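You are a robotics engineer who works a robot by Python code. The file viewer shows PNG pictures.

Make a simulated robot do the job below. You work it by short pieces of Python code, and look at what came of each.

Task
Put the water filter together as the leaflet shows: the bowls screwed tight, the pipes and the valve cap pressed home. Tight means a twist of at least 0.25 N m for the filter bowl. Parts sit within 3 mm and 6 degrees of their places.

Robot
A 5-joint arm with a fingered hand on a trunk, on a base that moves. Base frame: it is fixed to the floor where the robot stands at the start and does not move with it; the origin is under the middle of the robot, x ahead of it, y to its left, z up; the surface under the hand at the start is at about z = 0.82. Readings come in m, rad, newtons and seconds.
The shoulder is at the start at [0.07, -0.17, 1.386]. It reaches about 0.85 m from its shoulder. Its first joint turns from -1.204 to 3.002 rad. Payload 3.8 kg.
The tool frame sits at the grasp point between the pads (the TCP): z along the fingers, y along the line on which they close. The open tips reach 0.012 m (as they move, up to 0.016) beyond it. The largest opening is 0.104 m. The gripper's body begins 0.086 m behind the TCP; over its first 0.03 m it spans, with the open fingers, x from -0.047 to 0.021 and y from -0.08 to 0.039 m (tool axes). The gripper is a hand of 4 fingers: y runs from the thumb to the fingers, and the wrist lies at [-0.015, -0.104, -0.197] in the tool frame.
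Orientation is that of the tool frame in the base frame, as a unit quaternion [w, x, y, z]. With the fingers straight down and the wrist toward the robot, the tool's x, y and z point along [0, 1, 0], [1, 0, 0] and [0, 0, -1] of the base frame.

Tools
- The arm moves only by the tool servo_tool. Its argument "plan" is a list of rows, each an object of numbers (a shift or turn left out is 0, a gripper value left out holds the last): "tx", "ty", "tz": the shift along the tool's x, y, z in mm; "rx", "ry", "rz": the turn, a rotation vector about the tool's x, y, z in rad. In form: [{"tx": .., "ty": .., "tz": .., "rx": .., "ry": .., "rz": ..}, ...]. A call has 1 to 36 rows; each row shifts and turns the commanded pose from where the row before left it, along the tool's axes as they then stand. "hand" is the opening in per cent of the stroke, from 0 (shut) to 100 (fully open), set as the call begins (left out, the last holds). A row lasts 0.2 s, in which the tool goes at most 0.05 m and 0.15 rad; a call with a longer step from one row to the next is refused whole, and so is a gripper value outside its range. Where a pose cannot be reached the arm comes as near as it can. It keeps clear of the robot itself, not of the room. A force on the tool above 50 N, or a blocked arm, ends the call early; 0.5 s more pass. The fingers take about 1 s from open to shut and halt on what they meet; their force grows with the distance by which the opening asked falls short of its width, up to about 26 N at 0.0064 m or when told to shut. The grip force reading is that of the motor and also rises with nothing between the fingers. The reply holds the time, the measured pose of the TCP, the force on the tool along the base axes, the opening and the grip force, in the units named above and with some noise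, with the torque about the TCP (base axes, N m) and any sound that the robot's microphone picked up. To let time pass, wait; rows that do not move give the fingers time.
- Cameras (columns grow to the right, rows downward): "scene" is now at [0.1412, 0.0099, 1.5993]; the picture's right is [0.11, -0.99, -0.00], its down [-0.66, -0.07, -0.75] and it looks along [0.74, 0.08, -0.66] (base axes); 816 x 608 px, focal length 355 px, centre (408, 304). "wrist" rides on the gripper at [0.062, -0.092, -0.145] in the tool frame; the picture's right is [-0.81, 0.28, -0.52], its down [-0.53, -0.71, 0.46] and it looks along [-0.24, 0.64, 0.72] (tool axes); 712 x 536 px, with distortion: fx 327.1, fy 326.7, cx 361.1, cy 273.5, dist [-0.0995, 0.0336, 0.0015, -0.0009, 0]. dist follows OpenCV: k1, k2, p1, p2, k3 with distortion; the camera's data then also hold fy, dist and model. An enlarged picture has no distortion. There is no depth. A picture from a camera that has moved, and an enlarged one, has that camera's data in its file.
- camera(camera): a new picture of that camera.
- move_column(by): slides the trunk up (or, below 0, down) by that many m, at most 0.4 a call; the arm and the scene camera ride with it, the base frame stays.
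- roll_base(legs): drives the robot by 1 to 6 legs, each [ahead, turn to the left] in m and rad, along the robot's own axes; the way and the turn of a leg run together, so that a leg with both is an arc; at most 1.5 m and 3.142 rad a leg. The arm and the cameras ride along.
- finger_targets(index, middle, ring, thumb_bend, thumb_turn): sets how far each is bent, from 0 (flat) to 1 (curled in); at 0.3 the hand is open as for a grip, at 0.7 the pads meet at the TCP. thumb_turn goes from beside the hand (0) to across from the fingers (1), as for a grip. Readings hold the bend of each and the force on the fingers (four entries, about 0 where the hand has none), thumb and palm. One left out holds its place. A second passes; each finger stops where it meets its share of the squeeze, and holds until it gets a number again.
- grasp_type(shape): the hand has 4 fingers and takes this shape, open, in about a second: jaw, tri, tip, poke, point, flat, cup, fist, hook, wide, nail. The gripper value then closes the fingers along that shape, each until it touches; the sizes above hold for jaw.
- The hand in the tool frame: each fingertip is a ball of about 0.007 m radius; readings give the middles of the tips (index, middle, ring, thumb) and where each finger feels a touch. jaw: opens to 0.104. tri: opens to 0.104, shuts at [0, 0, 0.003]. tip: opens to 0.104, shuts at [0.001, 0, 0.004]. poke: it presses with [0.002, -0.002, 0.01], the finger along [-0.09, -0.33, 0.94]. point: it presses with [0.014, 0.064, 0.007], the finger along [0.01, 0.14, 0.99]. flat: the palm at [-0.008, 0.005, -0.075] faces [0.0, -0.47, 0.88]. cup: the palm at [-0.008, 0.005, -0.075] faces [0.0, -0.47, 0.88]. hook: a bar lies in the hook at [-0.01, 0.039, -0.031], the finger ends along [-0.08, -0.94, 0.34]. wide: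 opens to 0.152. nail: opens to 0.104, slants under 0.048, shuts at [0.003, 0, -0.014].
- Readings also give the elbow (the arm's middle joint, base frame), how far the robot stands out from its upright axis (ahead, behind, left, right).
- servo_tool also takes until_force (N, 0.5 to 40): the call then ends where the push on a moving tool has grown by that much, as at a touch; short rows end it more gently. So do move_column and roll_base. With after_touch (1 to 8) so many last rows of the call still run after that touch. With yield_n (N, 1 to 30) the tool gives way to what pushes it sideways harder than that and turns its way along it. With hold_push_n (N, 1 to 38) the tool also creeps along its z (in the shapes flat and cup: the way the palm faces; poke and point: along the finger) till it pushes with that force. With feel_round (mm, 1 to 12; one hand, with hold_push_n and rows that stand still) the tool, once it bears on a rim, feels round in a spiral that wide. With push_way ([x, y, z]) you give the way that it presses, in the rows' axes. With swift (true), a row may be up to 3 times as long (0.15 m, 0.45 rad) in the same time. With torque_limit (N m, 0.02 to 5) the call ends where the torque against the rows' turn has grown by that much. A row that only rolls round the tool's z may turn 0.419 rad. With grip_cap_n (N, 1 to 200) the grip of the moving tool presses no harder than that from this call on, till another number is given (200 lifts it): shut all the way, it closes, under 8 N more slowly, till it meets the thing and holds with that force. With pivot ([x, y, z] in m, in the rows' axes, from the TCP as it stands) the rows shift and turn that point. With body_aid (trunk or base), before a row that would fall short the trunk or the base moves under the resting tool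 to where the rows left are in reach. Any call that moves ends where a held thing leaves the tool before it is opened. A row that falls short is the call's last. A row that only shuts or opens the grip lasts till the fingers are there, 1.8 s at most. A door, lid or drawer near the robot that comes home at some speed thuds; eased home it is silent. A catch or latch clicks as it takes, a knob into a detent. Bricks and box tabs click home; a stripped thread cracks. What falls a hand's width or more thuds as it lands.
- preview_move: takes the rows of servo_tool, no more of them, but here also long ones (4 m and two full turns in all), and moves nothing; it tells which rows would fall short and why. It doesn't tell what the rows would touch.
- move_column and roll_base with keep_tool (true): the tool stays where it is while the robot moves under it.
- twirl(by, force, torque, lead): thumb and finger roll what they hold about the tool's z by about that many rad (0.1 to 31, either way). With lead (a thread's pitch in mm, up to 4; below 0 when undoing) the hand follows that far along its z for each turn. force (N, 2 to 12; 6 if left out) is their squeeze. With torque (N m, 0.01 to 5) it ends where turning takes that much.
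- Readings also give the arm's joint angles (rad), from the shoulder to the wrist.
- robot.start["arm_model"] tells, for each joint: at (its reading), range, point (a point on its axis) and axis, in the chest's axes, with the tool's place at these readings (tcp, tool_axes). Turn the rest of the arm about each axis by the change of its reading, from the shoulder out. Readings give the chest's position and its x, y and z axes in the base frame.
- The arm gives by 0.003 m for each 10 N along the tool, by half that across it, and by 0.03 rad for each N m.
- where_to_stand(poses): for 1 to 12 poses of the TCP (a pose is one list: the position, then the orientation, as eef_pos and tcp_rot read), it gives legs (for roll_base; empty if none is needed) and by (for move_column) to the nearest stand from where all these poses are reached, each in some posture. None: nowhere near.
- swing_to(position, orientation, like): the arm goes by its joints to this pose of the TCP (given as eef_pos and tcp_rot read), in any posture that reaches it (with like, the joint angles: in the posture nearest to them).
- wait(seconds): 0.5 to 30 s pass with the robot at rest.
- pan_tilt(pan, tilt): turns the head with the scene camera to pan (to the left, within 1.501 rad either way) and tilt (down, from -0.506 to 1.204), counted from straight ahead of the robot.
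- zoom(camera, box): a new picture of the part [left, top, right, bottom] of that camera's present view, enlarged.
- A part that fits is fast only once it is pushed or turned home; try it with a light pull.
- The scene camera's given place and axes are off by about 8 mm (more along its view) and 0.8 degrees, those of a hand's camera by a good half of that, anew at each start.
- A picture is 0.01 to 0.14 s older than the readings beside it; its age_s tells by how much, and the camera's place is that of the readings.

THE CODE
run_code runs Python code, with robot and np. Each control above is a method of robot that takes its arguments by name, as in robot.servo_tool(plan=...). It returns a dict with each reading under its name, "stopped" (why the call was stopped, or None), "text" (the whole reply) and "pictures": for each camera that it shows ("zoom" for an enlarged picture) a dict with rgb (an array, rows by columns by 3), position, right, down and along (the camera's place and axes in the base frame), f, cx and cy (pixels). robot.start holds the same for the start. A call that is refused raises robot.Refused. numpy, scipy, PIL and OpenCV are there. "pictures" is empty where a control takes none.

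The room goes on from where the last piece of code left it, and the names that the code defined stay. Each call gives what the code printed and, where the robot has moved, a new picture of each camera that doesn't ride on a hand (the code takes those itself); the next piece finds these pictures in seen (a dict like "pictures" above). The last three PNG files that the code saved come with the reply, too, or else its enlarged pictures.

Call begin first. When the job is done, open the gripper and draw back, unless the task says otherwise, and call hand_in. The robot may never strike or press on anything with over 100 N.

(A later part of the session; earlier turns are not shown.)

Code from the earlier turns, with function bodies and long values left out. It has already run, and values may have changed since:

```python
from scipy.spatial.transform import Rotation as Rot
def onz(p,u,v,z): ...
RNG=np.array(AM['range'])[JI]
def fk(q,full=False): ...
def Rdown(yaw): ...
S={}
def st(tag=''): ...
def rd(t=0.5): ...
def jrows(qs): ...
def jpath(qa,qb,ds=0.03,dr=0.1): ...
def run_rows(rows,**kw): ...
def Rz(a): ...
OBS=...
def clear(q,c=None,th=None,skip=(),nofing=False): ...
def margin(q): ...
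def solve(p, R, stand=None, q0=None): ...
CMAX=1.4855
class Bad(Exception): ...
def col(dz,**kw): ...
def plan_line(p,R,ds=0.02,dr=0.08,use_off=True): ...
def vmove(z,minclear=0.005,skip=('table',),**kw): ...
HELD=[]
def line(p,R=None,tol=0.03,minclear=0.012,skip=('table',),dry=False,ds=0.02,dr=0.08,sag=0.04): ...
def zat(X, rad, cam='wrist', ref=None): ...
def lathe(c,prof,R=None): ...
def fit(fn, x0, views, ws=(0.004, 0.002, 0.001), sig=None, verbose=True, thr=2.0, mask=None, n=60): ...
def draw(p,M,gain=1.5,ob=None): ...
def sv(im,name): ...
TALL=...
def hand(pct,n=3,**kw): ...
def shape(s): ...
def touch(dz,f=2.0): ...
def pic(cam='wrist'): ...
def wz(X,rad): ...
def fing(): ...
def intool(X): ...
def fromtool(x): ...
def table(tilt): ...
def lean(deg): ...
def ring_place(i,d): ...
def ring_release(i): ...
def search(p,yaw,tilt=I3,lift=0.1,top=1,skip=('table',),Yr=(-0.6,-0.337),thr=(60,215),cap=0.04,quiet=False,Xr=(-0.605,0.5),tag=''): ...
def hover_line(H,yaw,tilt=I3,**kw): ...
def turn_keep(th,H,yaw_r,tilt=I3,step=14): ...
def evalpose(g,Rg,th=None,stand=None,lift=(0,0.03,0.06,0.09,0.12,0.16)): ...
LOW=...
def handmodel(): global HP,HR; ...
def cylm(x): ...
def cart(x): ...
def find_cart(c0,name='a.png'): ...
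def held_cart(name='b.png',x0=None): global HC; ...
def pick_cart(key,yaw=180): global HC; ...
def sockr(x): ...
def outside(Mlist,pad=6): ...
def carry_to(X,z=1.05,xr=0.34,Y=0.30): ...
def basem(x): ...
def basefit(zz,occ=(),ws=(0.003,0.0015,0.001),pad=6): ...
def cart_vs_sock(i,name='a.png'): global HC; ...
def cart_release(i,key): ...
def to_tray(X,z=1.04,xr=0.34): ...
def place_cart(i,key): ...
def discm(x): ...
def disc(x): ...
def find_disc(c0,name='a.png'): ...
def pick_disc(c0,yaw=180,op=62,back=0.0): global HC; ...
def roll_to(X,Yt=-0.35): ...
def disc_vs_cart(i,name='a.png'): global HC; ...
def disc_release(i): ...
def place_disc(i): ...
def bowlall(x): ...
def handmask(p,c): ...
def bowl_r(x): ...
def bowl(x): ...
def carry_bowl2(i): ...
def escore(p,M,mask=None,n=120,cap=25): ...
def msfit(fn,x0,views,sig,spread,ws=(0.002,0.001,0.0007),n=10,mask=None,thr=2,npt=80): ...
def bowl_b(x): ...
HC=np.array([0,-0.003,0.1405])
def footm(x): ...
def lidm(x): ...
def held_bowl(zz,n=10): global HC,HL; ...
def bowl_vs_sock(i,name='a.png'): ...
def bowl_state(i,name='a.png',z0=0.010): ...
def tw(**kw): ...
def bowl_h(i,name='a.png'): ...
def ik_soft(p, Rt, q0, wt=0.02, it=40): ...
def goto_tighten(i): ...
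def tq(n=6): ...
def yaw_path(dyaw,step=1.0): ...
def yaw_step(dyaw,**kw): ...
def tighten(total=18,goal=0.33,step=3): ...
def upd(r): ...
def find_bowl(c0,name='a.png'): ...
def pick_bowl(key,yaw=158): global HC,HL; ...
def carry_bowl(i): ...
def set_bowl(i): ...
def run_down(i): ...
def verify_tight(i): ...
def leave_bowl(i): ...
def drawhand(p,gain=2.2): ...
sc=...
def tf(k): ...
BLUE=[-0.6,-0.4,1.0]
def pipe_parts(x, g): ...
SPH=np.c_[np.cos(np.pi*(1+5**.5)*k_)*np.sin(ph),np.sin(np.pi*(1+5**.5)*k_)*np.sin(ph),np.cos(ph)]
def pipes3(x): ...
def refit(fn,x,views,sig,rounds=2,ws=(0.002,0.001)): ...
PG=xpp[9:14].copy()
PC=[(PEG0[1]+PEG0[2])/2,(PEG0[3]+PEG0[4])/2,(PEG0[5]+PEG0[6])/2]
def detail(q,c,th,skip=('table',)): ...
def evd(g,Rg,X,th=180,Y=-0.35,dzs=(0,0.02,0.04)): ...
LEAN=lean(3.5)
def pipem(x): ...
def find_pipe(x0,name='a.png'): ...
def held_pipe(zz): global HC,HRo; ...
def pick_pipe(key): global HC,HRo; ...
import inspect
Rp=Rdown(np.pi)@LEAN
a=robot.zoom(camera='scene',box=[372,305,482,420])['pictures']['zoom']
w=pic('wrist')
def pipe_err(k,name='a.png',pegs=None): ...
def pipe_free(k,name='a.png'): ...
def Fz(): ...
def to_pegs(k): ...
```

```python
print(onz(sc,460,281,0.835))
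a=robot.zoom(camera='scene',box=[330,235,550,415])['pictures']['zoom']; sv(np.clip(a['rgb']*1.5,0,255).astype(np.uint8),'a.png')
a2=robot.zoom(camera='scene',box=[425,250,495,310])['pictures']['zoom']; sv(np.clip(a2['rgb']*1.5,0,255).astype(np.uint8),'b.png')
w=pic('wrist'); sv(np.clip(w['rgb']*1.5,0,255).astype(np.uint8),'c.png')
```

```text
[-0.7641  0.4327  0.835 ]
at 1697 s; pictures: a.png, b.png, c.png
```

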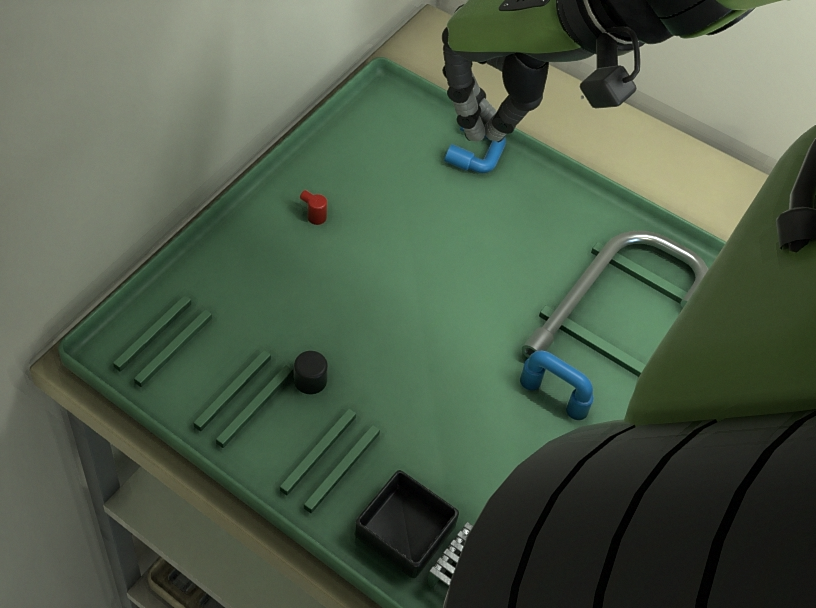

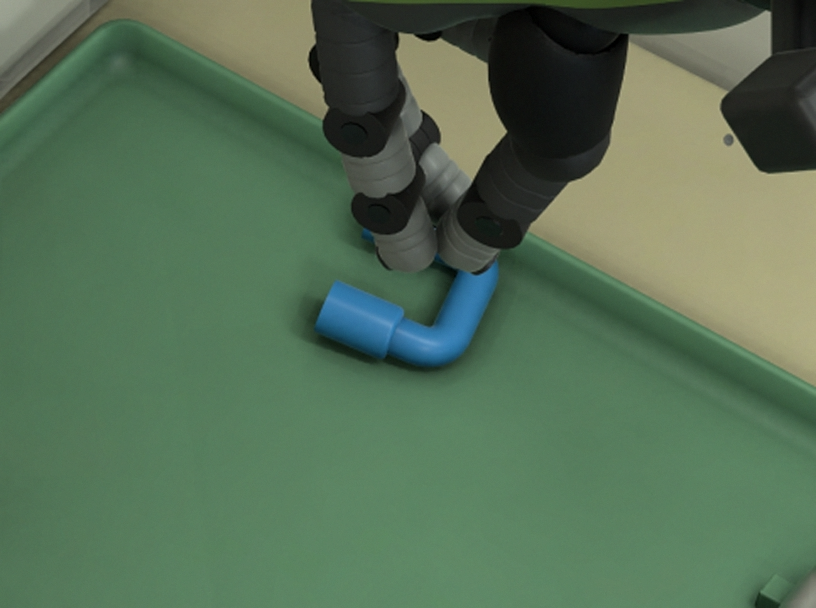

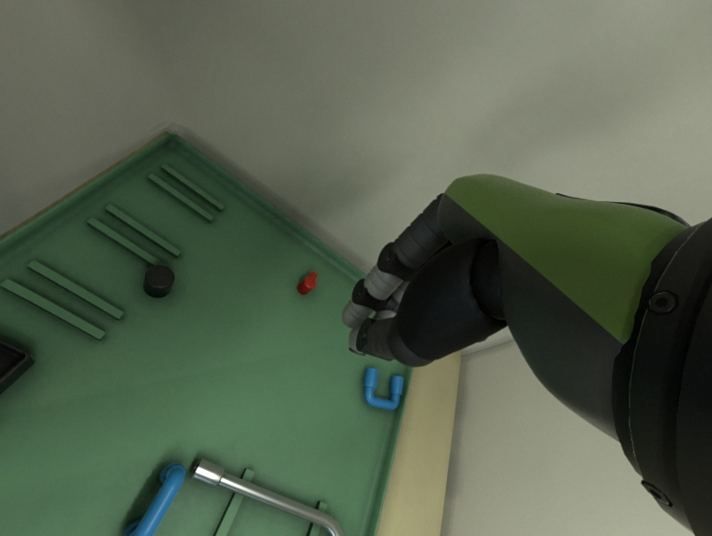

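```python
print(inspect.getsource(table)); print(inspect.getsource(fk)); print(RNG); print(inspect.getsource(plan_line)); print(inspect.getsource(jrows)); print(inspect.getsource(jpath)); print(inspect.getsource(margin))
p,R,pts,axs=fk(S['q'],True); print(pts, axs); print('forearm axis in tool',R.T@axs[4], R.T@(pts[4]-p), R.T@(pts[3]-p))
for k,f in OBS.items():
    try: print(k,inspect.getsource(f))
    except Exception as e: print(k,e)
```

```text
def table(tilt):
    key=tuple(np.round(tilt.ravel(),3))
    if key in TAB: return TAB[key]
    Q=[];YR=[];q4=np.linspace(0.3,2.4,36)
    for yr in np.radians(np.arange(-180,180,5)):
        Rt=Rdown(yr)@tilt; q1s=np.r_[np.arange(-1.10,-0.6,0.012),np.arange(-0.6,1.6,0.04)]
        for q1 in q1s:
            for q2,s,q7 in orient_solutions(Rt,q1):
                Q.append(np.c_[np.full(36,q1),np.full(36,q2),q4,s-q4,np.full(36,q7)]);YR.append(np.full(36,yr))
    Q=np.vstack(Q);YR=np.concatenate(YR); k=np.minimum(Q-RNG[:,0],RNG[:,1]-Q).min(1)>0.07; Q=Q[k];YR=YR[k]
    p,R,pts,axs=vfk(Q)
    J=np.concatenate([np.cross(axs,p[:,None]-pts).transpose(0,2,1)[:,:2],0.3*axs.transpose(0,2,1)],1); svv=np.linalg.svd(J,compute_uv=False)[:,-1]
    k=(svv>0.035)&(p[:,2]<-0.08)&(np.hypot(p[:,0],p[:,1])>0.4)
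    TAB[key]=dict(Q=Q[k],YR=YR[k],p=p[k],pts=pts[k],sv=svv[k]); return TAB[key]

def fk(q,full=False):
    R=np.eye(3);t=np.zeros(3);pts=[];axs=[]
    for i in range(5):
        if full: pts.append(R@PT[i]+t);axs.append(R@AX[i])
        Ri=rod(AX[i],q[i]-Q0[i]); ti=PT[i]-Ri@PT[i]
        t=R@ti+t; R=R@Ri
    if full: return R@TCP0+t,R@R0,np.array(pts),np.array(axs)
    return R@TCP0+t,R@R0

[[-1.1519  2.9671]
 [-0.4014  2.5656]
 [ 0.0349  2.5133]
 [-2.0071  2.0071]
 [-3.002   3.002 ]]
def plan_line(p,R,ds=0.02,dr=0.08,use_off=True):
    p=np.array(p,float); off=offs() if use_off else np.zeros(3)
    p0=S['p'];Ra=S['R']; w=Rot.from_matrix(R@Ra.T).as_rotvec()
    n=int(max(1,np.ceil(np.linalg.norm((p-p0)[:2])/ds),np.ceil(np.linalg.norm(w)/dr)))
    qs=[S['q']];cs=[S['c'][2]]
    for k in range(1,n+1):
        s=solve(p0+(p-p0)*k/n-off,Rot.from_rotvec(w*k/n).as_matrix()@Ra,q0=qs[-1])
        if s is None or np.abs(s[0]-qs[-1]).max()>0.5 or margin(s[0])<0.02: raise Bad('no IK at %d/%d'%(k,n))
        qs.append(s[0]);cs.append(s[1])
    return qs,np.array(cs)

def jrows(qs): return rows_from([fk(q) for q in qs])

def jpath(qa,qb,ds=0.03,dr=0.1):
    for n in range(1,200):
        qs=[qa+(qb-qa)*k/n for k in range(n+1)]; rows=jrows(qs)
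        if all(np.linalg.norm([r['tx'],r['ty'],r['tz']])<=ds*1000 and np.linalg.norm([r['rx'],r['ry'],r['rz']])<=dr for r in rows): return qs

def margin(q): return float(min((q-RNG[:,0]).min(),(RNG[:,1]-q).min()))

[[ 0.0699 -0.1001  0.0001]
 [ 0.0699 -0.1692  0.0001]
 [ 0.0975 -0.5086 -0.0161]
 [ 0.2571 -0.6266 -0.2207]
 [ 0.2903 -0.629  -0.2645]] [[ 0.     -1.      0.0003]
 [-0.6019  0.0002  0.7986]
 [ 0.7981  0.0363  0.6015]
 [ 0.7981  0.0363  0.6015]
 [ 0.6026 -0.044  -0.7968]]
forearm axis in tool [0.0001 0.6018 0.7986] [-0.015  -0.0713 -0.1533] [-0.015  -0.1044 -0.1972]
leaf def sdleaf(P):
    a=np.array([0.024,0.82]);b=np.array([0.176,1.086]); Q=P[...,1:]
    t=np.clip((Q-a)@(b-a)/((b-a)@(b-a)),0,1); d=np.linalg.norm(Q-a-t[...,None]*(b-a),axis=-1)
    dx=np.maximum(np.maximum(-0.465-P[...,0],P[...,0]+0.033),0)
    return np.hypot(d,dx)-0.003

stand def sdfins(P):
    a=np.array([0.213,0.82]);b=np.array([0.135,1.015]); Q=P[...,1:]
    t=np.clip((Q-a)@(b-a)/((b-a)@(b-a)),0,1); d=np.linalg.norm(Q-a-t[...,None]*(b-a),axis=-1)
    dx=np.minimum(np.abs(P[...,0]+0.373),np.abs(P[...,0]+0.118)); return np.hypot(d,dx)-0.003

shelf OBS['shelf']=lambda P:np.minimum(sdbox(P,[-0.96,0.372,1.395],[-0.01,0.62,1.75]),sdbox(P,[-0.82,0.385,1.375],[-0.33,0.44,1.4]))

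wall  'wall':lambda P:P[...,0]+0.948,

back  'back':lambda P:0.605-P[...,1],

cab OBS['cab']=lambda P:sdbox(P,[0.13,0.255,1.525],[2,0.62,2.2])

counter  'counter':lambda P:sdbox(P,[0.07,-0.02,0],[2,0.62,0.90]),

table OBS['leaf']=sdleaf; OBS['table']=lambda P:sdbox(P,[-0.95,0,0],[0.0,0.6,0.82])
at 1697 s; pictures: none, as the robot has not moved
```

```python
def lyingpipe(x,tl=np.radians(3.3)):
    # x: X,Y of the underside centre, dz, direction of the legs (rad)
    l=np.array([np.cos(x[3]),np.sin(x[3]),0]); up=-l*np.cos(x[4])+np.array([0,0,-1.0])*np.sin(x[4]); b=np.cross([0,0,1],l)
    R=np.c_[b,np.cross(up,b),up]; return np.array([x[0],x[1],0.8265+0.0088+x[2]]),R
def pipeR(c,R,g=None):
    g=PG if g is None else g; rs_,hs_,rt,hb=g[:4]; M=[]
    for s in (-1,1): M.append((lathe(c+R@[s*0.0225,0,0],[(rs_,0),(rs_,hs_-0.001),(rs_-0.001,hs_)],R),-1,BLUE))
    bend=g[4]; C=[]
    for s in (-1,1):
        for a in np.linspace(0,np.pi/2,5): C.append([s*(0.0225-bend+bend*np.cos(a)),0,hb-bend+bend*np.sin(a)])
    P=(np.array(C)[:,None]+rt*SPH[None]).reshape(-1,3); M.append((c+P@R.T,-1,BLUE)); return M
lpm=lambda x:pipeR(*lyingpipe(x))
zw=wz([-0.765,0.44,0.835],0.06); zs=zat([-0.765,0.44,0.835],0.06,'scene',sc)
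a=onz(w,371,371,0.835); b=onz(w,397,379,0.835); print(a,b)
c0=(a+b)/2; d=b-a; x0=[c0[0]-0.003,c0[1],0,np.arctan2(d[1],d[0])+np.pi/2,0.05]
xl=msfit(lpm,x0,[zw],sig=[.02,.02,.0005,.3,.03],spread=np.array([.004,.004,0,.08,0]),ws=(0.005,0.003,0.0015,0.001),mask=handmask); print(xl,np.degrees(xl[3]))
sv(draw(zw,lpm(xl),1.6),'a.png'); sv(draw(zs,lpm(xl),1.6),'b.png')
HELD[:]=[]
for ln in (-45,45):
    for yaw in (60,75,90,105,120,135,150,165,180,210,240,270):
        search([-0.765,0.42,0.84],yaw,lean(ln),lift=0.05,tag='lean %d'%ln)
```

```text
[-0.7863  0.4167  0.835 ] [-0.797   0.4616  0.835 ]
msfit [-793.45  438.83   -0.01 3366.79   59.66] score 20.2
[-0.7935  0.4388 -0.      3.3668  0.0597] 192.90257697531206
lean -45 60 arm=0.091 hand=(0.056, 'low', 20) X=-0.589 Y=-0.506 cz=1.12 th=190 sv=0.05 q=[-1.08  1.3   0.3   0.25 -2.7 ]
lean -45 75 arm=0.046 hand=(0.055, 'low', 20) X=-0.601 Y=-0.411 cz=1.03 th=140 sv=0.1 q=[-0.92  2.29  1.32 -0.17 -2.7 ]
lean -45 90 arm=0.068 hand=(0.045, 'low', 25) X=-0.604 Y=-0.436 cz=1.2 th=175 sv=0.077 q=[-0.52  1.25  0.42  0.53  2.68]
lean -45 105 arm=0.064 hand=(0.04, 'low', 25) X=-0.594 Y=-0.374 cz=1.24 th=175 sv=0.099 q=[-0.48  1.16  0.42  0.73  2.44]
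lean -45 120 arm=0.052 hand=(0.039, 'low', 25) X=-0.555 Y=-0.338 cz=1.21 th=180 sv=0.093 q=[-0.52  1.18  0.3   1.01  2.37]
lean -45 135 arm=0.041 hand=(0.041, 'low', 25) X=-0.579 Y=-0.345 cz=1.04 th=170 sv=0.038 q=[-0.61  1.54  0.36  1.33  2.49]
lean -45 150 none
lean -45 165 none
lean -45 180 none
lean -45 210 none
lean -45 240 none
lean -45 270 none
lean 45 60 none
lean 45 75 none
lean 45 90 none
lean 45 105 none
lean 45 120 none
lean 45 135 arm=0.073 hand=(0.055, 'low', 28) X=-0.583 Y=-0.347 cz=1.32 th=175 sv=0.055 q=[-0.32  1.02  1.14 -0.87  0.75]
lean 45 150 arm=0.12 hand=(0.07, 'low', 17) X=-0.605 Y=-0.502 cz=1.14 th=190 sv=0.047 q=[-1.08  1.35  0.36  0.21  1.52]
lean 45 165 arm=0.09 hand=(0.069, 'low', 16) X=-0.601 Y=-0.412 cz=1.03 th=140 sv=0.095 q=[-0.93  2.42  1.32 -0.15  1.62]
lean 45 180 arm=0.043 hand=(0.055, 'low', 28) X=-0.594 Y=-0.439 cz=1.06 th=155 sv=0.084 q=[-0.7   1.86  1.14  0.16  1.03]
lean 45 210 arm=0.051 hand=(0.037, 'low', 28) X=-0.54 Y=-0.347 cz=1.29 th=180 sv=0.107 q=[-0.52  1.12  0.54  0.82  0.21]
lean 45 240 arm=0.045 hand=(0.037, 'low', 28) X=-0.6 Y=-0.337 cz=1.12 th=170 sv=0.061 q=[-0.69  1.48  0.48  1.47  0.16]
lean 45 270 none
at 1697 s; pictures: a.png, b.png
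```

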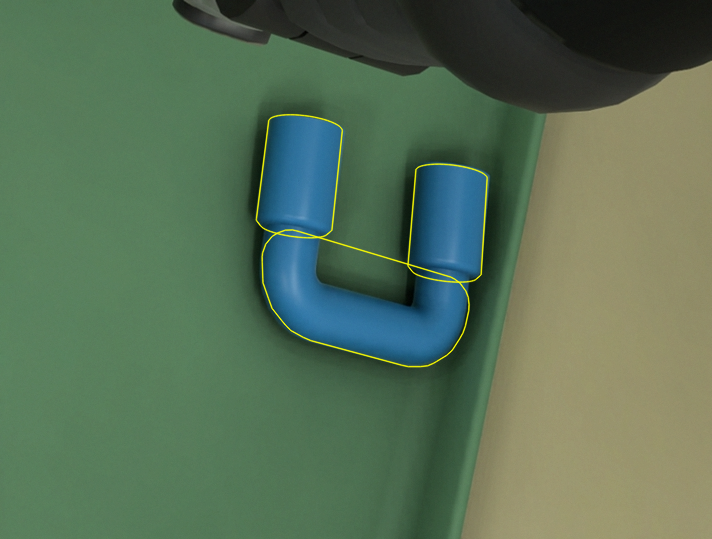

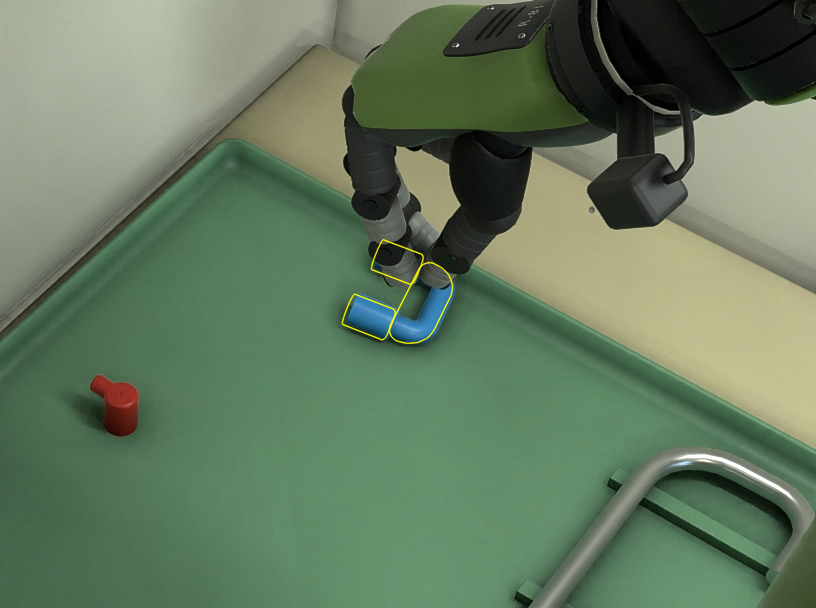

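```python
SEEDS=[np.array([a,b,c,d,e]) for a in (-0.9,-0.4) for b in (1.1,1.9) for c,d in ((0.5,0.7),(1.3,0.0),(1.2,-0.8)) for e in (-2.5,-1,0.5,1.5,2.5)]
def solve_all(p,R,stand=None,lift=(0,0.03,0.06),skip=('table',)):
    stand=(S['c'][0],S['c'][1],S['th']) if stand is None else stand; out=[]
    for q0 in SEEDS:
        s=solve(p,R,stand,q0)
        if s is None or margin(s[0])<0.04 or s[1]>CMAX or any(np.abs(s[0]-o[3]).max()<0.02 for o in out): continue
        out.append((min(clear(s[0],[*stand[:2],s[1]+dz],stand[2],skip=skip) for dz in lift),round(float(s[2]),3),round(float(s[1]),2),np.round(s[0],2)))
    return out
cB,RB=lyingpipe(xl); 
sgn=1 if (RB[:,0][1]<0) else -1
gB=cB+RB@[sgn*0.0225,0,0.014]; print(gB)
yawB=np.degrees(xl[3])-90
for X in (-0.6,-0.56,-0.52,-0.48):
    for th in (180,172):
        stand=(X,-0.348,np.radians(th))
        print(X,th,'pick',solve_all(gB,Rdown(np.radians(yawB))@lean(-45),stand))
        for P in ((-0.72,0.25),(-0.76,0.30)):
            for yw in (180,200): print('     put',P,yw,solve_all([*P,0.84],Rdown(np.radians(yw))@lean(48),stand))
shape('tip'); hand(28,4); fing(); st()
```

```text
[-0.7748  0.42    0.8345]
-0.6 180 pick [((0.0401, 'low', 25), 0.082, 1.29, array([-0.36,  1.02,  0.19,  0.8 ,  2.33]))]
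     put (-0.72, 0.25) 180 []
     put (-0.72, 0.25) 200 []
     put (-0.76, 0.3) 180 []
     put (-0.76, 0.3) 200 []
-0.6 172 pick [((0.0401, 'low', 25), 0.082, 1.28, array([-0.45,  1.09,  0.61,  0.55,  2.35]))]
     put (-0.72, 0.25) 180 []
     put (-0.72, 0.25) 200 []
     put (-0.76, 0.3) 180 []
     put (-0.76, 0.3) 200 [((0.0463, 'low', 5), 0.051, 1.47, array([-0.28,  0.69,  0.55,  0.63, -0.27]))]
-0.56 180 pick [((0.0401, 'low', 25), 0.076, 1.29, array([-0.38,  1.04,  0.35,  0.66,  2.35]))]
     put (-0.72, 0.25) 180 []
     put (-0.72, 0.25) 200 []
     put (-0.76, 0.3) 180 []
     put (-0.76, 0.3) 200 [((0.0463, 'low', 5), 0.051, 1.48, array([-0.11,  0.67,  0.14,  0.83, -0.26]))]
-0.56 172 pick [((0.0119, 'leaf', 37), 0.078, 1.26, array([-0.48,  1.15,  0.75,  0.41,  2.41]))]
     put (-0.72, 0.25) 180 []
     put (-0.72, 0.25) 200 []
     put (-0.76, 0.3) 180 []
     put (-0.76, 0.3) 200 [((0.0463, 'low', 5), 0.047, 1.45, array([-0.29,  0.71,  0.72,  0.47, -0.24]))]
-0.52 180 pick [((0.0374, 'leaf', 37), 0.071, 1.28, array([-0.41,  1.08,  0.5 ,  0.52,  2.4 ]))]
     put (-0.72, 0.25) 180 []
     put (-0.72, 0.25) 200 []
     put (-0.76, 0.3) 180 []
     put (-0.76, 0.3) 200 [((0.0463, 'low', 5), 0.045, 1.47, array([-0.12,  0.67,  0.29,  0.68, -0.25]))]
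-0.52 172 pick [((-0.0181, 'leaf', 37), 0.077, 1.23, array([-0.51,  1.23,  0.88,  0.3 ,  2.51]))]
     put (-0.72, 0.25) 180 []
     put (-0.72, 0.25) 200 []
     put (-0.76, 0.3) 180 []
     put (-0.76, 0.3) 200 [((0.0389, 'leaf', 33), 0.043, 1.43, array([-0.31,  0.75,  0.91,  0.3 , -0.2 ]))]
-0.48 180 pick [((0.0023, 'leaf', 37), 0.069, 1.26, array([-0.45,  1.14,  0.65,  0.39,  2.48]))]
     put (-0.72, 0.25) 180 []
     put (-0.72, 0.25) 200 []
     put (-0.76, 0.3) 180 []
     put (-0.76, 0.3) 200 [((0.0463, 'low', 5), 0.04, 1.46, array([-0.14,  0.69,  0.46,  0.52, -0.23]))]
-0.48 172 pick [((-0.038, 'leaf', 35), 0.078, 1.19, array([-0.56,  1.35,  0.99,  0.2 ,  2.63]))]
     put (-0.72, 0.25) 180 []
     put (-0.72, 0.25) 200 []
     put (-0.76, 0.3) 180 []
     put (-0.76, 0.3) 200 [((0.0085, 'leaf', 33), 0.039, 1.39, array([-0.36,  0.83,  1.13,  0.11, -0.11]))]
  touch None ff [0.0, 0.0, 0.0, 0.0, 0.1, 0.0] tips [[-0.9, 21.2, 3.8], [-7.5, -3.8, -46.4], [-24.5, -6.6, -54.9], [-0.2, -22.2, 4.1]]
 p [-686.1  276.4 1059.7] yaw -179.7 tilt 3.4 F [0.19, -0.06, 0.06] T [0.02, 0.01, -0.01] open 0.0301 gf 0.1 | chest [-0.328 -0.348  1.477] th 179.5 q [-0.92  1.61  1.25  0.28  1.56]
at 1700 s; pictures: scene
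```

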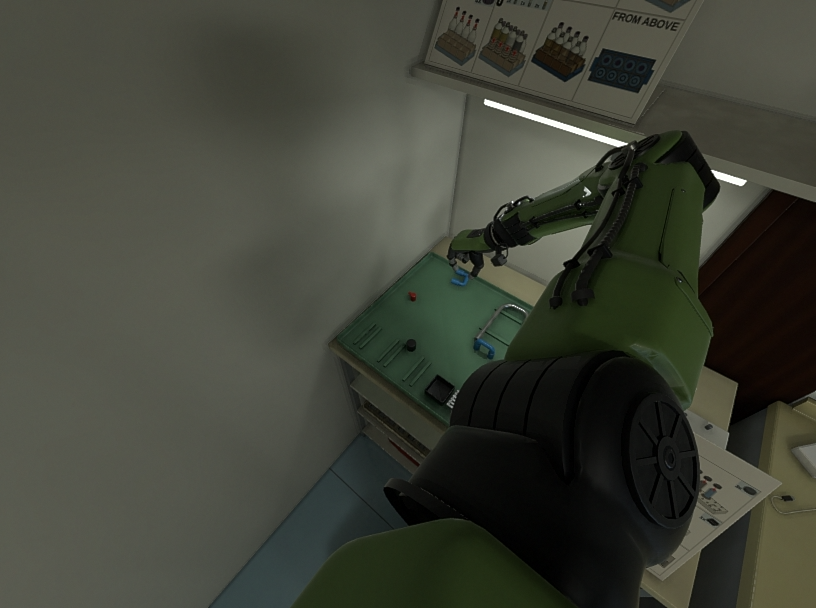

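```python
stand=(-0.58,-0.348,np.radians(179.5))
for P in ((-0.74,0.33),(-0.74,0.37),(-0.74,0.41),(-0.70,0.38),(-0.78,0.38)):
    for yw in (190,200,210,220):
        a=solve_all([*P,0.84],Rdown(np.radians(yw))@lean(48),stand)
        b=solve_all([*P,0.85],Rdown(np.radians(yw))@LEAN,(P[0]+0.33,-0.348,np.pi))
        print(P,yw,a,'| up',[(x[0][0],x[1],x[2]) for x in b])
```

```text
(-0.74, 0.33) 190 [] | up [(0.0591, 0.094, 1.23)]
(-0.74, 0.33) 200 [((0.0316, 'low', 28), 0.059, 1.45, array([-0.18,  0.73,  0.12,  0.9 , -0.19]))] | up [(0.048, 0.085, 1.2)]
(-0.74, 0.33) 210 [((0.0141, 'low', 28), 0.075, 1.42, array([-0.37,  0.8 ,  0.35,  0.93, -0.16]))] | up [(0.0344, 0.073, 1.17)]
(-0.74, 0.33) 220 [((0.0119, 'low', 28), 0.096, 1.38, array([-0.52,  0.89,  0.47,  1.02, -0.14]))] | up [(0.0245, 0.055, 1.13)]
(-0.74, 0.37) 190 [] | up [(0.0267, 0.071, 1.17)]
(-0.74, 0.37) 200 [((0.0119, 'low', 28), 0.068, 1.41, array([-0.26,  0.82,  0.21,  0.87, -0.08]))] | up [(0.012, 0.051, 1.12)]
(-0.74, 0.37) 210 [((0.0135, 'low', 28), 0.087, 1.37, array([-0.41,  0.9 ,  0.35,  0.96, -0.06]))] | up []
(-0.74, 0.37) 220 [((0.0289, 'low', 28), 0.101, 1.33, array([-0.53,  0.99,  0.4 ,  1.1 , -0.05]))] | up []
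(-0.74, 0.41) 190 [((0.014, 'low', 28), 0.061, 1.39, array([-0.17,  0.86,  0.13,  0.76,  0.01]))] | up []
(-0.74, 0.41) 200 [((0.0189, 'low', 28), 0.079, 1.36, array([-0.33,  0.92,  0.26,  0.86,  0.04]))] | up []
(-0.74, 0.41) 210 [((0.0289, 'low', 28), 0.098, 1.32, array([-0.44,  1.01,  0.31,  1.01,  0.05]))] | up []
(-0.74, 0.41) 220 [((0.0289, 'low', 28), 0.094, 1.27, array([-0.53,  1.1 ,  0.3 ,  1.21,  0.06]))] | up []
(-0.7, 0.38) 190 [] | up [(-0.0039, 0.062, 1.15)]
(-0.7, 0.38) 200 [((0.0119, 'low', 28), 0.075, 1.39, array([-0.27,  0.84,  0.08,  1.01, -0.06]))] | up [(-0.0266, 0.032, 1.08), (-0.0107, 0.035, 0.96)]
(-0.7, 0.38) 210 [((0.0182, 'low', 28), 0.089, 1.35, array([-0.41,  0.91,  0.2 ,  1.11, -0.05]))] | up []
(-0.7, 0.38) 220 [((0.021, 'low', 15), 0.093, 1.31, array([-0.53,  0.99,  0.24,  1.26, -0.04]))] | up []
(-0.78, 0.38) 190 [((0.0312, 'low', 3), 0.051, 1.43, array([-0.09,  0.79,  0.16,  0.67, -0.09]))] | up [(0.0482, 0.062, 1.15)]
(-0.78, 0.38) 200 [((0.0233, 'low', 28), 0.066, 1.4, array([-0.28,  0.86,  0.38,  0.72, -0.04]))] | up [(0.0492, 0.032, 1.08), (0.0631, 0.035, 0.96)]
(-0.78, 0.38) 210 [((0.0194, 'low', 28), 0.09, 1.36, array([-0.43,  0.95,  0.48,  0.83, -0.  ]))] | up []
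(-0.78, 0.38) 220 [((0.0289, 'low', 28), 0.106, 1.31, array([-0.53,  1.05,  0.5 ,  1.  ,  0.01]))] | up []
at 1700 s; pictures: none, as the robot has not moved
```

```python
def jcheck(qb,qa=None,c=None,th=None,skip=()):
    qa=S['q'] if qa is None else qa
    return min((clear(qa+(qb-qa)*t,c,th,skip=skip) for t in np.linspace(0,1,40)[1:]),key=lambda b:b[0])
def jmove(qb,minclear=0.02,skip=(),ds=0.03,dr=0.1):
    qb=np.array(qb,float); w=jcheck(qb,skip=skip)
    if w[0]<minclear: raise Bad('clearance %s'%(w,))
    r=run_rows(jrows(jpath(S['q'],qb,ds,dr)))
    if r['stopped'] or np.abs(S['q']-qb).max()>0.08: st(); raise Bad('stopped/short')
    return w
LOW['pipeB']=([-0.80,0.405,0.8],[-0.745,0.48,0.845])
Rk=Rdown(np.radians(yawB))@lean(-45)
qk=solve_all(gB,Rk,stand)[0][3]; print(qk)
for X in (-0.33,-0.40,-0.47,-0.5): 
    qs=[S['q']+(qk-S['q'])*t for t in np.linspace(0,1,20)]
    print(X,jcheck(qk,c=[X,-0.348,1.477]),min(solve(gB,Rk,stand,qk)[2],min(np.linalg.svd(np.vstack([np.cross(fk(q,True)[3],fk(q)[0]-fk(q,True)[2]).T,0.3*fk(q,True)[3].T]))[1][-1] for q in qs)))
roll_to(-0.47); print(jmove(qk)); st(); roll_to(-0.58); rd(); st()
w=pic('wrist'); sv(np.clip(w['rgb']*1.5,0,255).astype(np.uint8),'c.png')
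```

```text
[-0.37  1.03  0.3   0.72  2.34]
-0.33 (0.0628, 'tall', 25) 0.07870706708945585
-0.4 (0.069, 'shelf', 31) 0.07870706708945585
-0.47 (0.069, 'shelf', 31) 0.07870706708945585
-0.5 (0.044, 'wall', 3) 0.07870706708945585
(0.0684, 'shelf', 31)
 p [-666.1  417.  1020.5] yaw 103.5 tilt 45.7 F [-0.2, -1.1, 0.3] T [0.0, -0.04, -0.01] open 0.0301 gf 0.1 | chest [-0.465 -0.348  1.478] th 179.7 q [-0.36  1.02  0.29  0.73  2.33] 
 p [-784.8  418.8 1020.5] yaw 103.7 tilt 45.5 F [-0.15, -0.28, -0.09] T [-0.02, -0.01, 0.01] open 0.0301 gf 0.0 | chest [-0.585 -0.347  1.478] th 179.8 q [-0.37  1.03  0.29  0.73  2.33]
at 1707 s; pictures: scene, c.png
```

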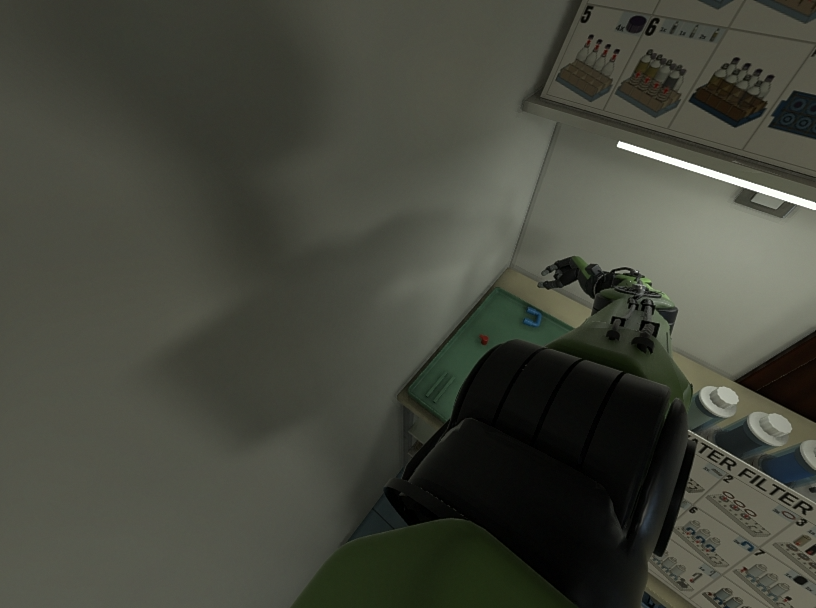

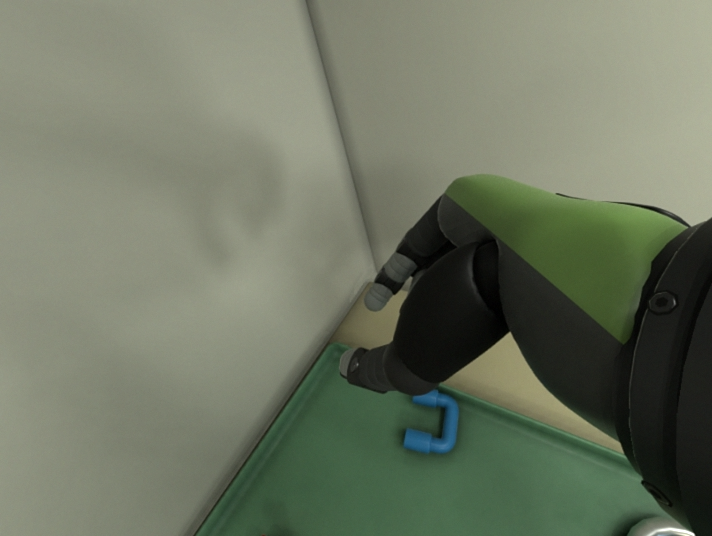

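```python
GT=np.array([-0.0005,-0.0005,0.004])
zw=wz(cB+RB@[0,0,0.02],0.05); xl=fit(lpm,xl,[zw],sig=[.01,.01,.0003,.1,.01],ws=(0.004,0.002,0.001),mask=handmask)
cB,RB=lyingpipe(xl); gB=cB+RB@[sgn*0.0225,0,0.014]; Rk=Rdown(xl[3]-np.pi/2)@lean(-45)
g=gB-Rk@GT; print(line((g[0],g[1],0.95),Rk)); vmove(0.875,until_force=3); rd(); st()
zw=wz(cB+RB@[0,0,0.02],0.05); xl=fit(lpm,xl,[zw],sig=[.01,.01,.0003,.1,.01],ws=(0.004,0.002,0.001),mask=handmask); sv(draw(zw,lpm(xl),1.6),'a.png')
sc=pic('scene'); zs=zat(gB+[0.03,0,0.02],0.1,'scene',sc); sv(draw(zs,lpm(xl),1.6),'b.png')
```

```text
fit [-791.33  439.56   -0.01 3362.     60.18] n 74 med 0.19 mm inl 1.00
(0.0938, 'low', 12)
 p [-768.   421.4  874.3] yaw 102.6 tilt 44.9 F [-0.12, 0.12, 0.03] T [-0.02, 0.0, -0.02] open 0.0301 gf 0.0 | chest [-0.582 -0.347  1.334] th 179.8 q [-0.36  1.02  0.25  0.75  2.33] 
fit [-794.63  439.47   -0.01 3354.68   60.31] n 24 med 0.14 mm inl 0.83
at 1716 s; pictures: scene, a.png, b.png
```

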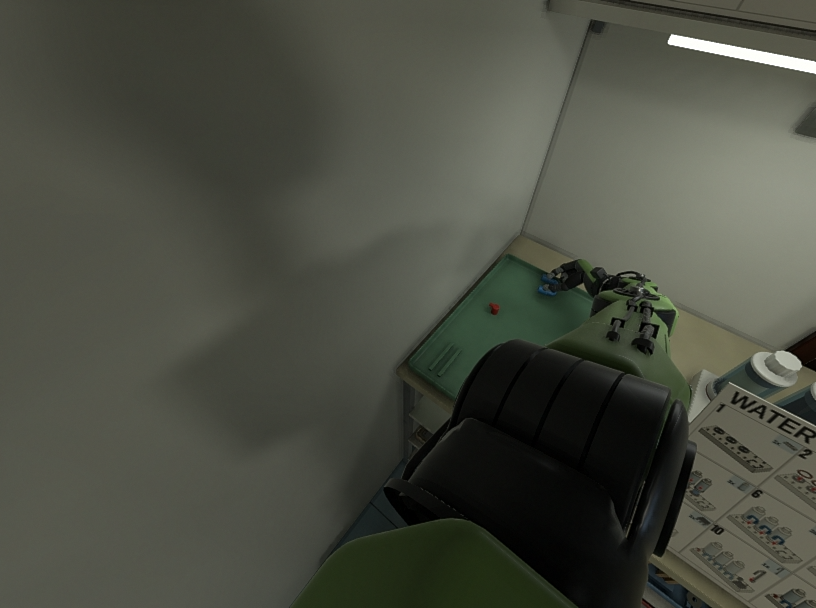

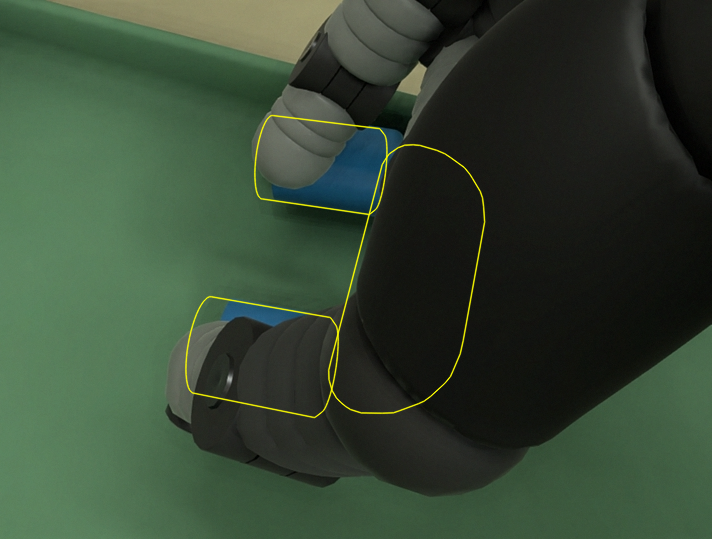

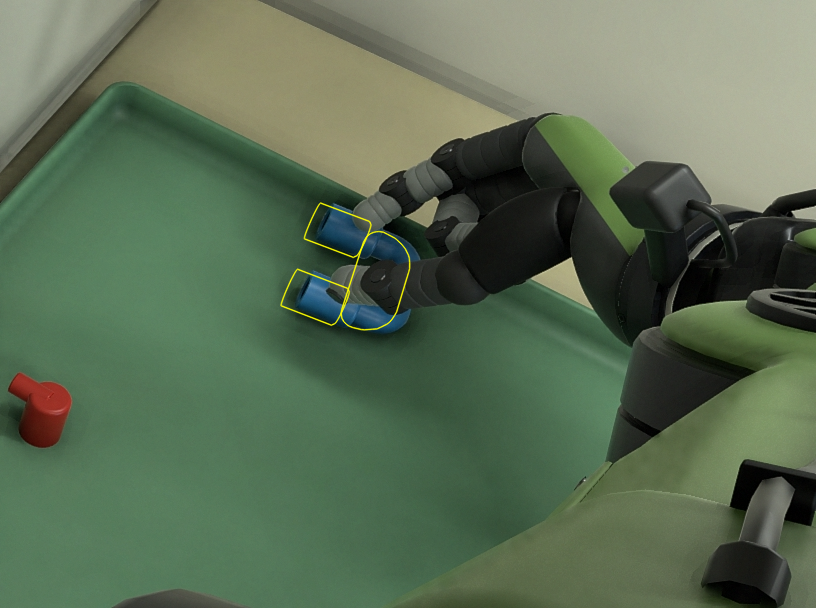

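```python
xl=np.array([-0.7908,0.4401,0,3.357,0.06]); cB,RB=lyingpipe(xl); gB=cB+RB@[sgn*0.0225,0,0.014]; print(gB,fromtool(GT))
r=touch(S['p'][2]-0.850,2); rd(); st()
zw=wz(gB,0.04); sv(draw(zw,lpm(xl),1.6),'a.png')
r=touch(S['p'][2]-0.8345,2); print(r['stopped']); rd(); st(); fing(); print(fromtool(GT))
zw=wz(gB,0.04); sv(draw(zw,lpm(xl),1.6),'b.png')
sc=pic('scene'); zs=zat(gB+[0.03,0,0.01],0.07,'scene',sc); sv(np.clip(zs['rgb']*1.6,0,255).astype(np.uint8),'c.png')
```

```text
[-0.7723  0.4211  0.8345] [-0.7703  0.4204  0.8711]
 p [-768.   420.   848.6] yaw 102.3 tilt 44.8 F [0.0, 0.34, 0.18] T [0.0, 0.01, 0.01] open 0.0301 gf 0.1 | chest [-0.582 -0.348  1.311] th 179.8 q [-0.36  1.01  0.25  0.74  2.32] 
the force on the tool changed by as much as was asked; the commanded pose is now the measured one
 p [-768.2  421.4  837.4] yaw 102.5 tilt 44.9 F [0.26, -0.17, 1.4] T [0.04, 0.05, 0.01] open 0.025 gf 0.1 | chest [-0.582 -0.347  1.297] th 179.8 q [-0.36  1.02  0.25  0.75  2.33] 
  touch [None, None, None, [-0.0052, -0.0244, 0.0122]] ff [0.2, 0.0, 0.1, 0.0, 2.3, 0.0] tips [[0.1, 22.1, 4.8], [-7.5, -3.8, -46.4], [-24.5, -6.6, -54.9], [-0.1, -21.4, 3.9]]
[-0.7705  0.4204  0.8342]
at 1720 s; pictures: scene, a.png, b.png, c.png
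```

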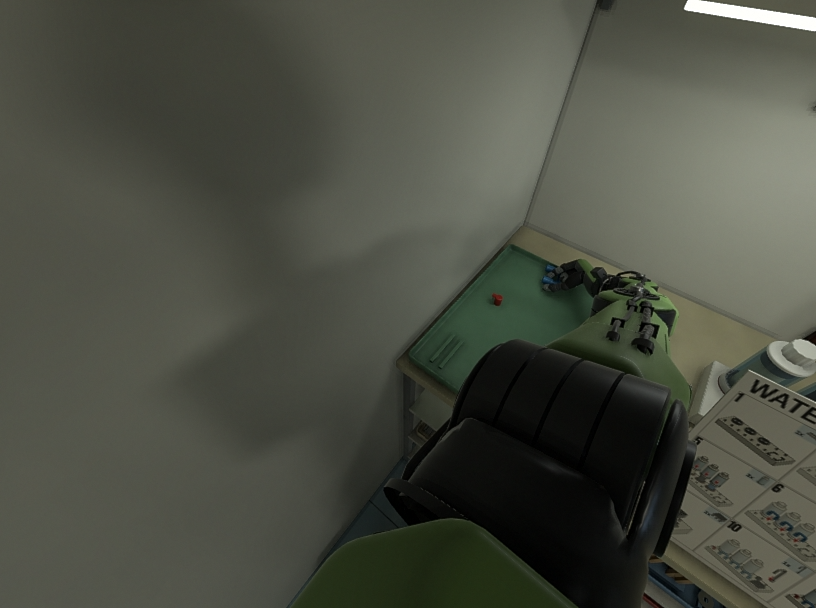

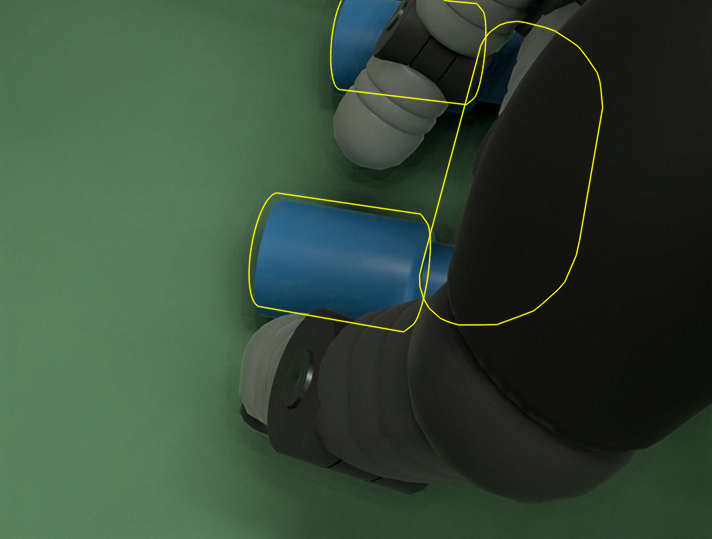

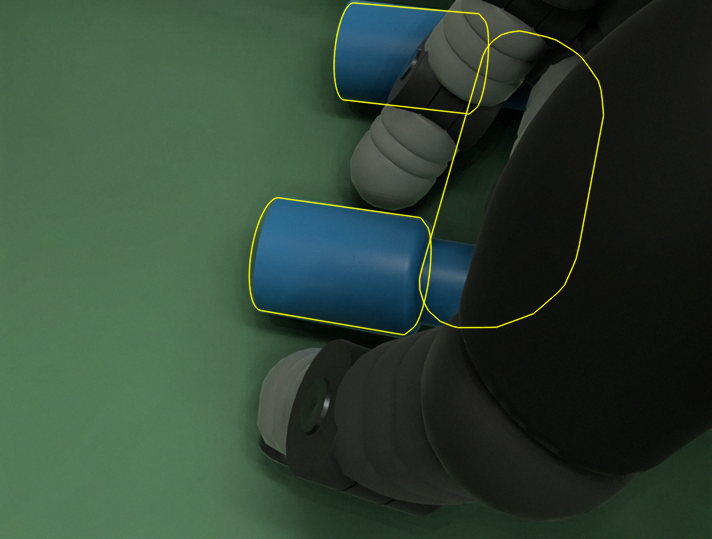

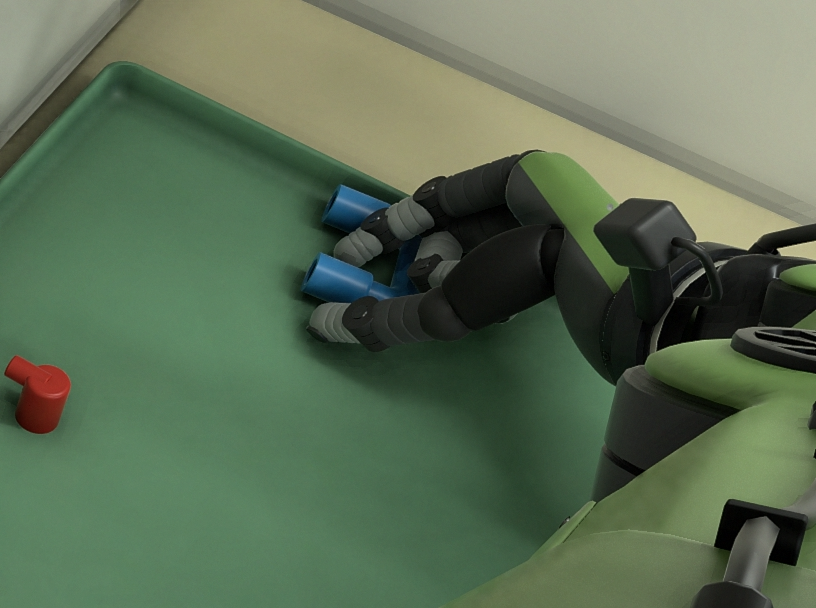

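```python
col(0.0005); hand(0,8,grip_cap_n=5); rd(); st(); fing()
cH=intool(cB); RH=S['R'].T@RB
col(0.012); rd(); st(); fing()
def heldfit(zz,c,R,sig=[.002]*3+[.1]*3):
    f=lambda x:pipeR(x[:3],Rot.from_rotvec(x[3:]).as_matrix()@R)
    x=fit(f,np.r_[c,0,0,0],[zz],sig=sig,ws=(0.003,0.002,0.001),mask=handmask)
    return x[:3],Rot.from_rotvec(x[3:]).as_matrix()@R,f(x)
zw=wz(S['p'],0.045); c,R,M=heldfit(zw,fromtool(cH),S['R']@RH); sv(draw(zw,M,1.6),'a.png')
sc=pic('scene'); zs=zat(S['p']+[0.02,0,0.0],0.07,'scene',sc); sv(np.clip(zs['rgb']*1.6,0,255).astype(np.uint8),'c.png')
```

```text
p [-769.1  421.4  837.8] yaw 102.7 tilt 45.1 F [-0.16, -0.15, -0.21] T [-0.03, 0.0, 0.01] open 0.0142 gf 3.2 | chest [-0.582 -0.347  1.297] th 179.8 q [-0.36  1.02  0.25  0.75  2.33] 
  touch [[0.0002, 0.0079, 0.0044], None, None, [0.0, -0.01, 0.0023]] ff [3.2, 0.0, 0.1, 0.0, 3.2, 0.0] tips [[0.1, 12.6, 3.4], [-8.1, -4.4, -52.8], [-24.7, -5.7, -61.2], [-0.1, -16.3, 3.2]]
 p [-769.6  420.4  849.9] yaw 102.6 tilt 44.9 F [-0.24, -0.42, -0.15] T [0.02, 0.0, 0.0] open 0.0142 gf 3.5 | chest [-0.582 -0.347  1.311] th 179.8 q [-0.36  1.02  0.25  0.74  2.33] 
  touch [[-0.0001, 0.0082, 0.004], None, None, [0.0003, -0.0097, 0.0033]] ff [3.3, 0.1, 0.1, 0.1, 3.2, 0.0] tips [[0.1, 12.6, 3.4], [-8.1, -4.4, -52.8], [-24.7, -5.7, -61.2], [-0.1, -16.3, 3.2]]
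fit [-792.04  437.99  847.      1.97   17.29   50.84] n 55 med 0.24 mm inl 0.82
at 1726 s; pictures: scene, a.png, c.png
```

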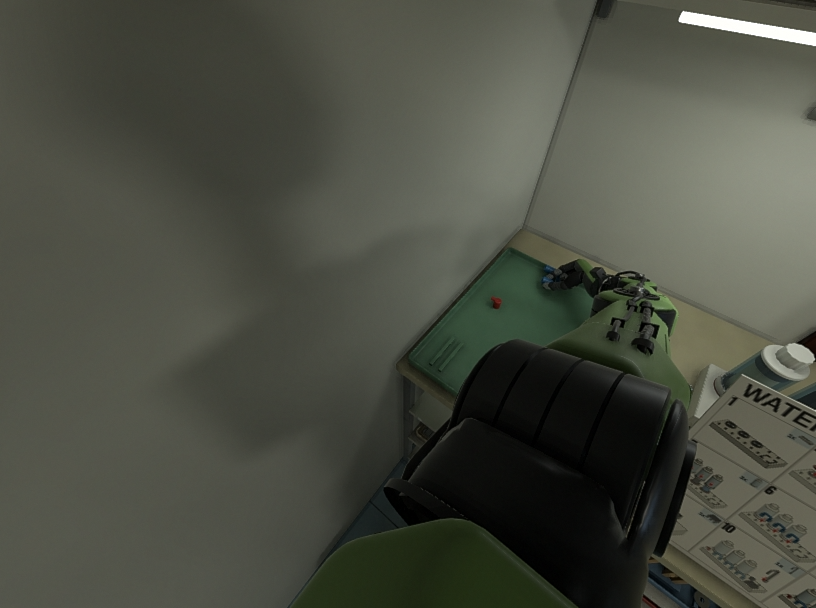

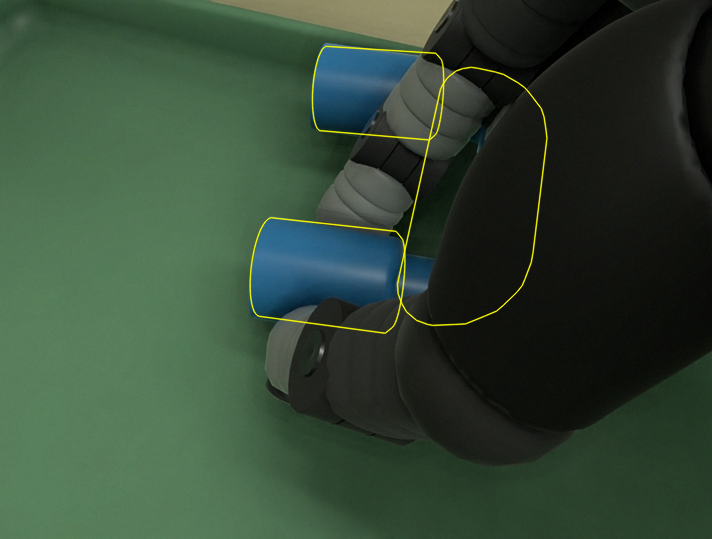

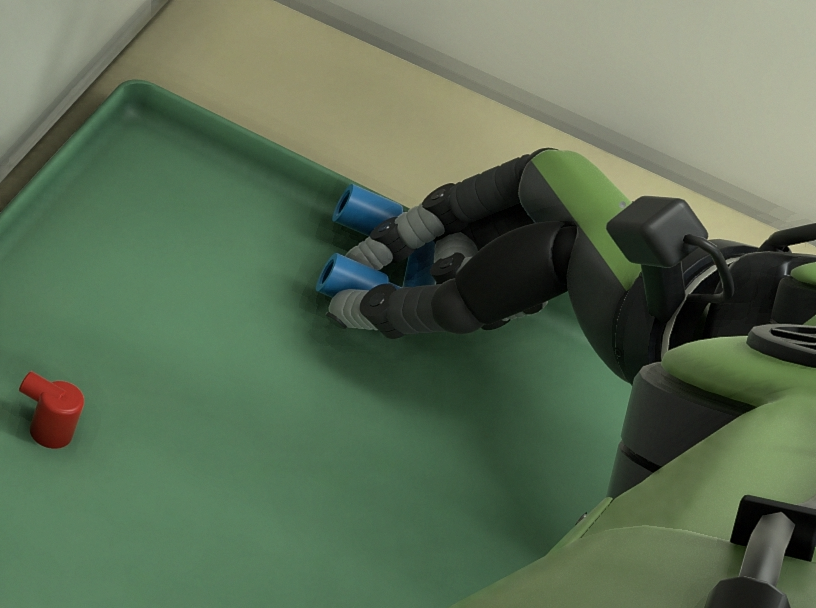

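```python
LOW.pop('pipeB'); cH=intool(c); RH=S['R'].T@R; print(cH*1000,RH)
HELD[:]=[(cH+RH@[s*0.0225,0,h],0.009) for s in (-1,1) for h in (0.008,0.04)]
hand(0,3,grip_cap_n=6); rd(); st()
def Rfor(Robj): return Robj@RH.T
# pipe upright; its local x as near as possible to the hand's yaw
best=None
for a in (23,203):
    Rt=Rfor(Rz(np.radians(a))); yw=np.degrees(np.arctan2(Rt[1,1],Rt[0,1]))%360; print(a,yw,np.degrees(np.arccos(-Rt[2,2])))
    if abs(yw-203)<30: best=Rt
Rput=best; Pput=np.array([-0.735,0.335,0.875])
vmove(0.885); 
try: print(line(Pput,Rput,dry=True))
except Bad as e: print(e)
print(solve_all(Pput,Rput))
```

```text
[10.7296 22.0097 14.8625] [[-0.0335 -0.6518 -0.7577]
 [-0.999  -0.0009  0.0449]
 [-0.03    0.7584 -0.6511]]
 p [-769.6  420.4  850. ] yaw 102.6 tilt 44.9 F [0.08, 0.3, -0.41] T [-0.05, -0.02, -0.02] open 0.0138 gf 3.3 | chest [-0.582 -0.347  1.311] th 179.8 q [-0.36  1.02  0.25  0.74  2.33] 
23 203.053308999825 49.3752584749448
203 23.053308999824992 49.3752584749448
no IK at 11/28
[]
at 1729 s; pictures: scene
```

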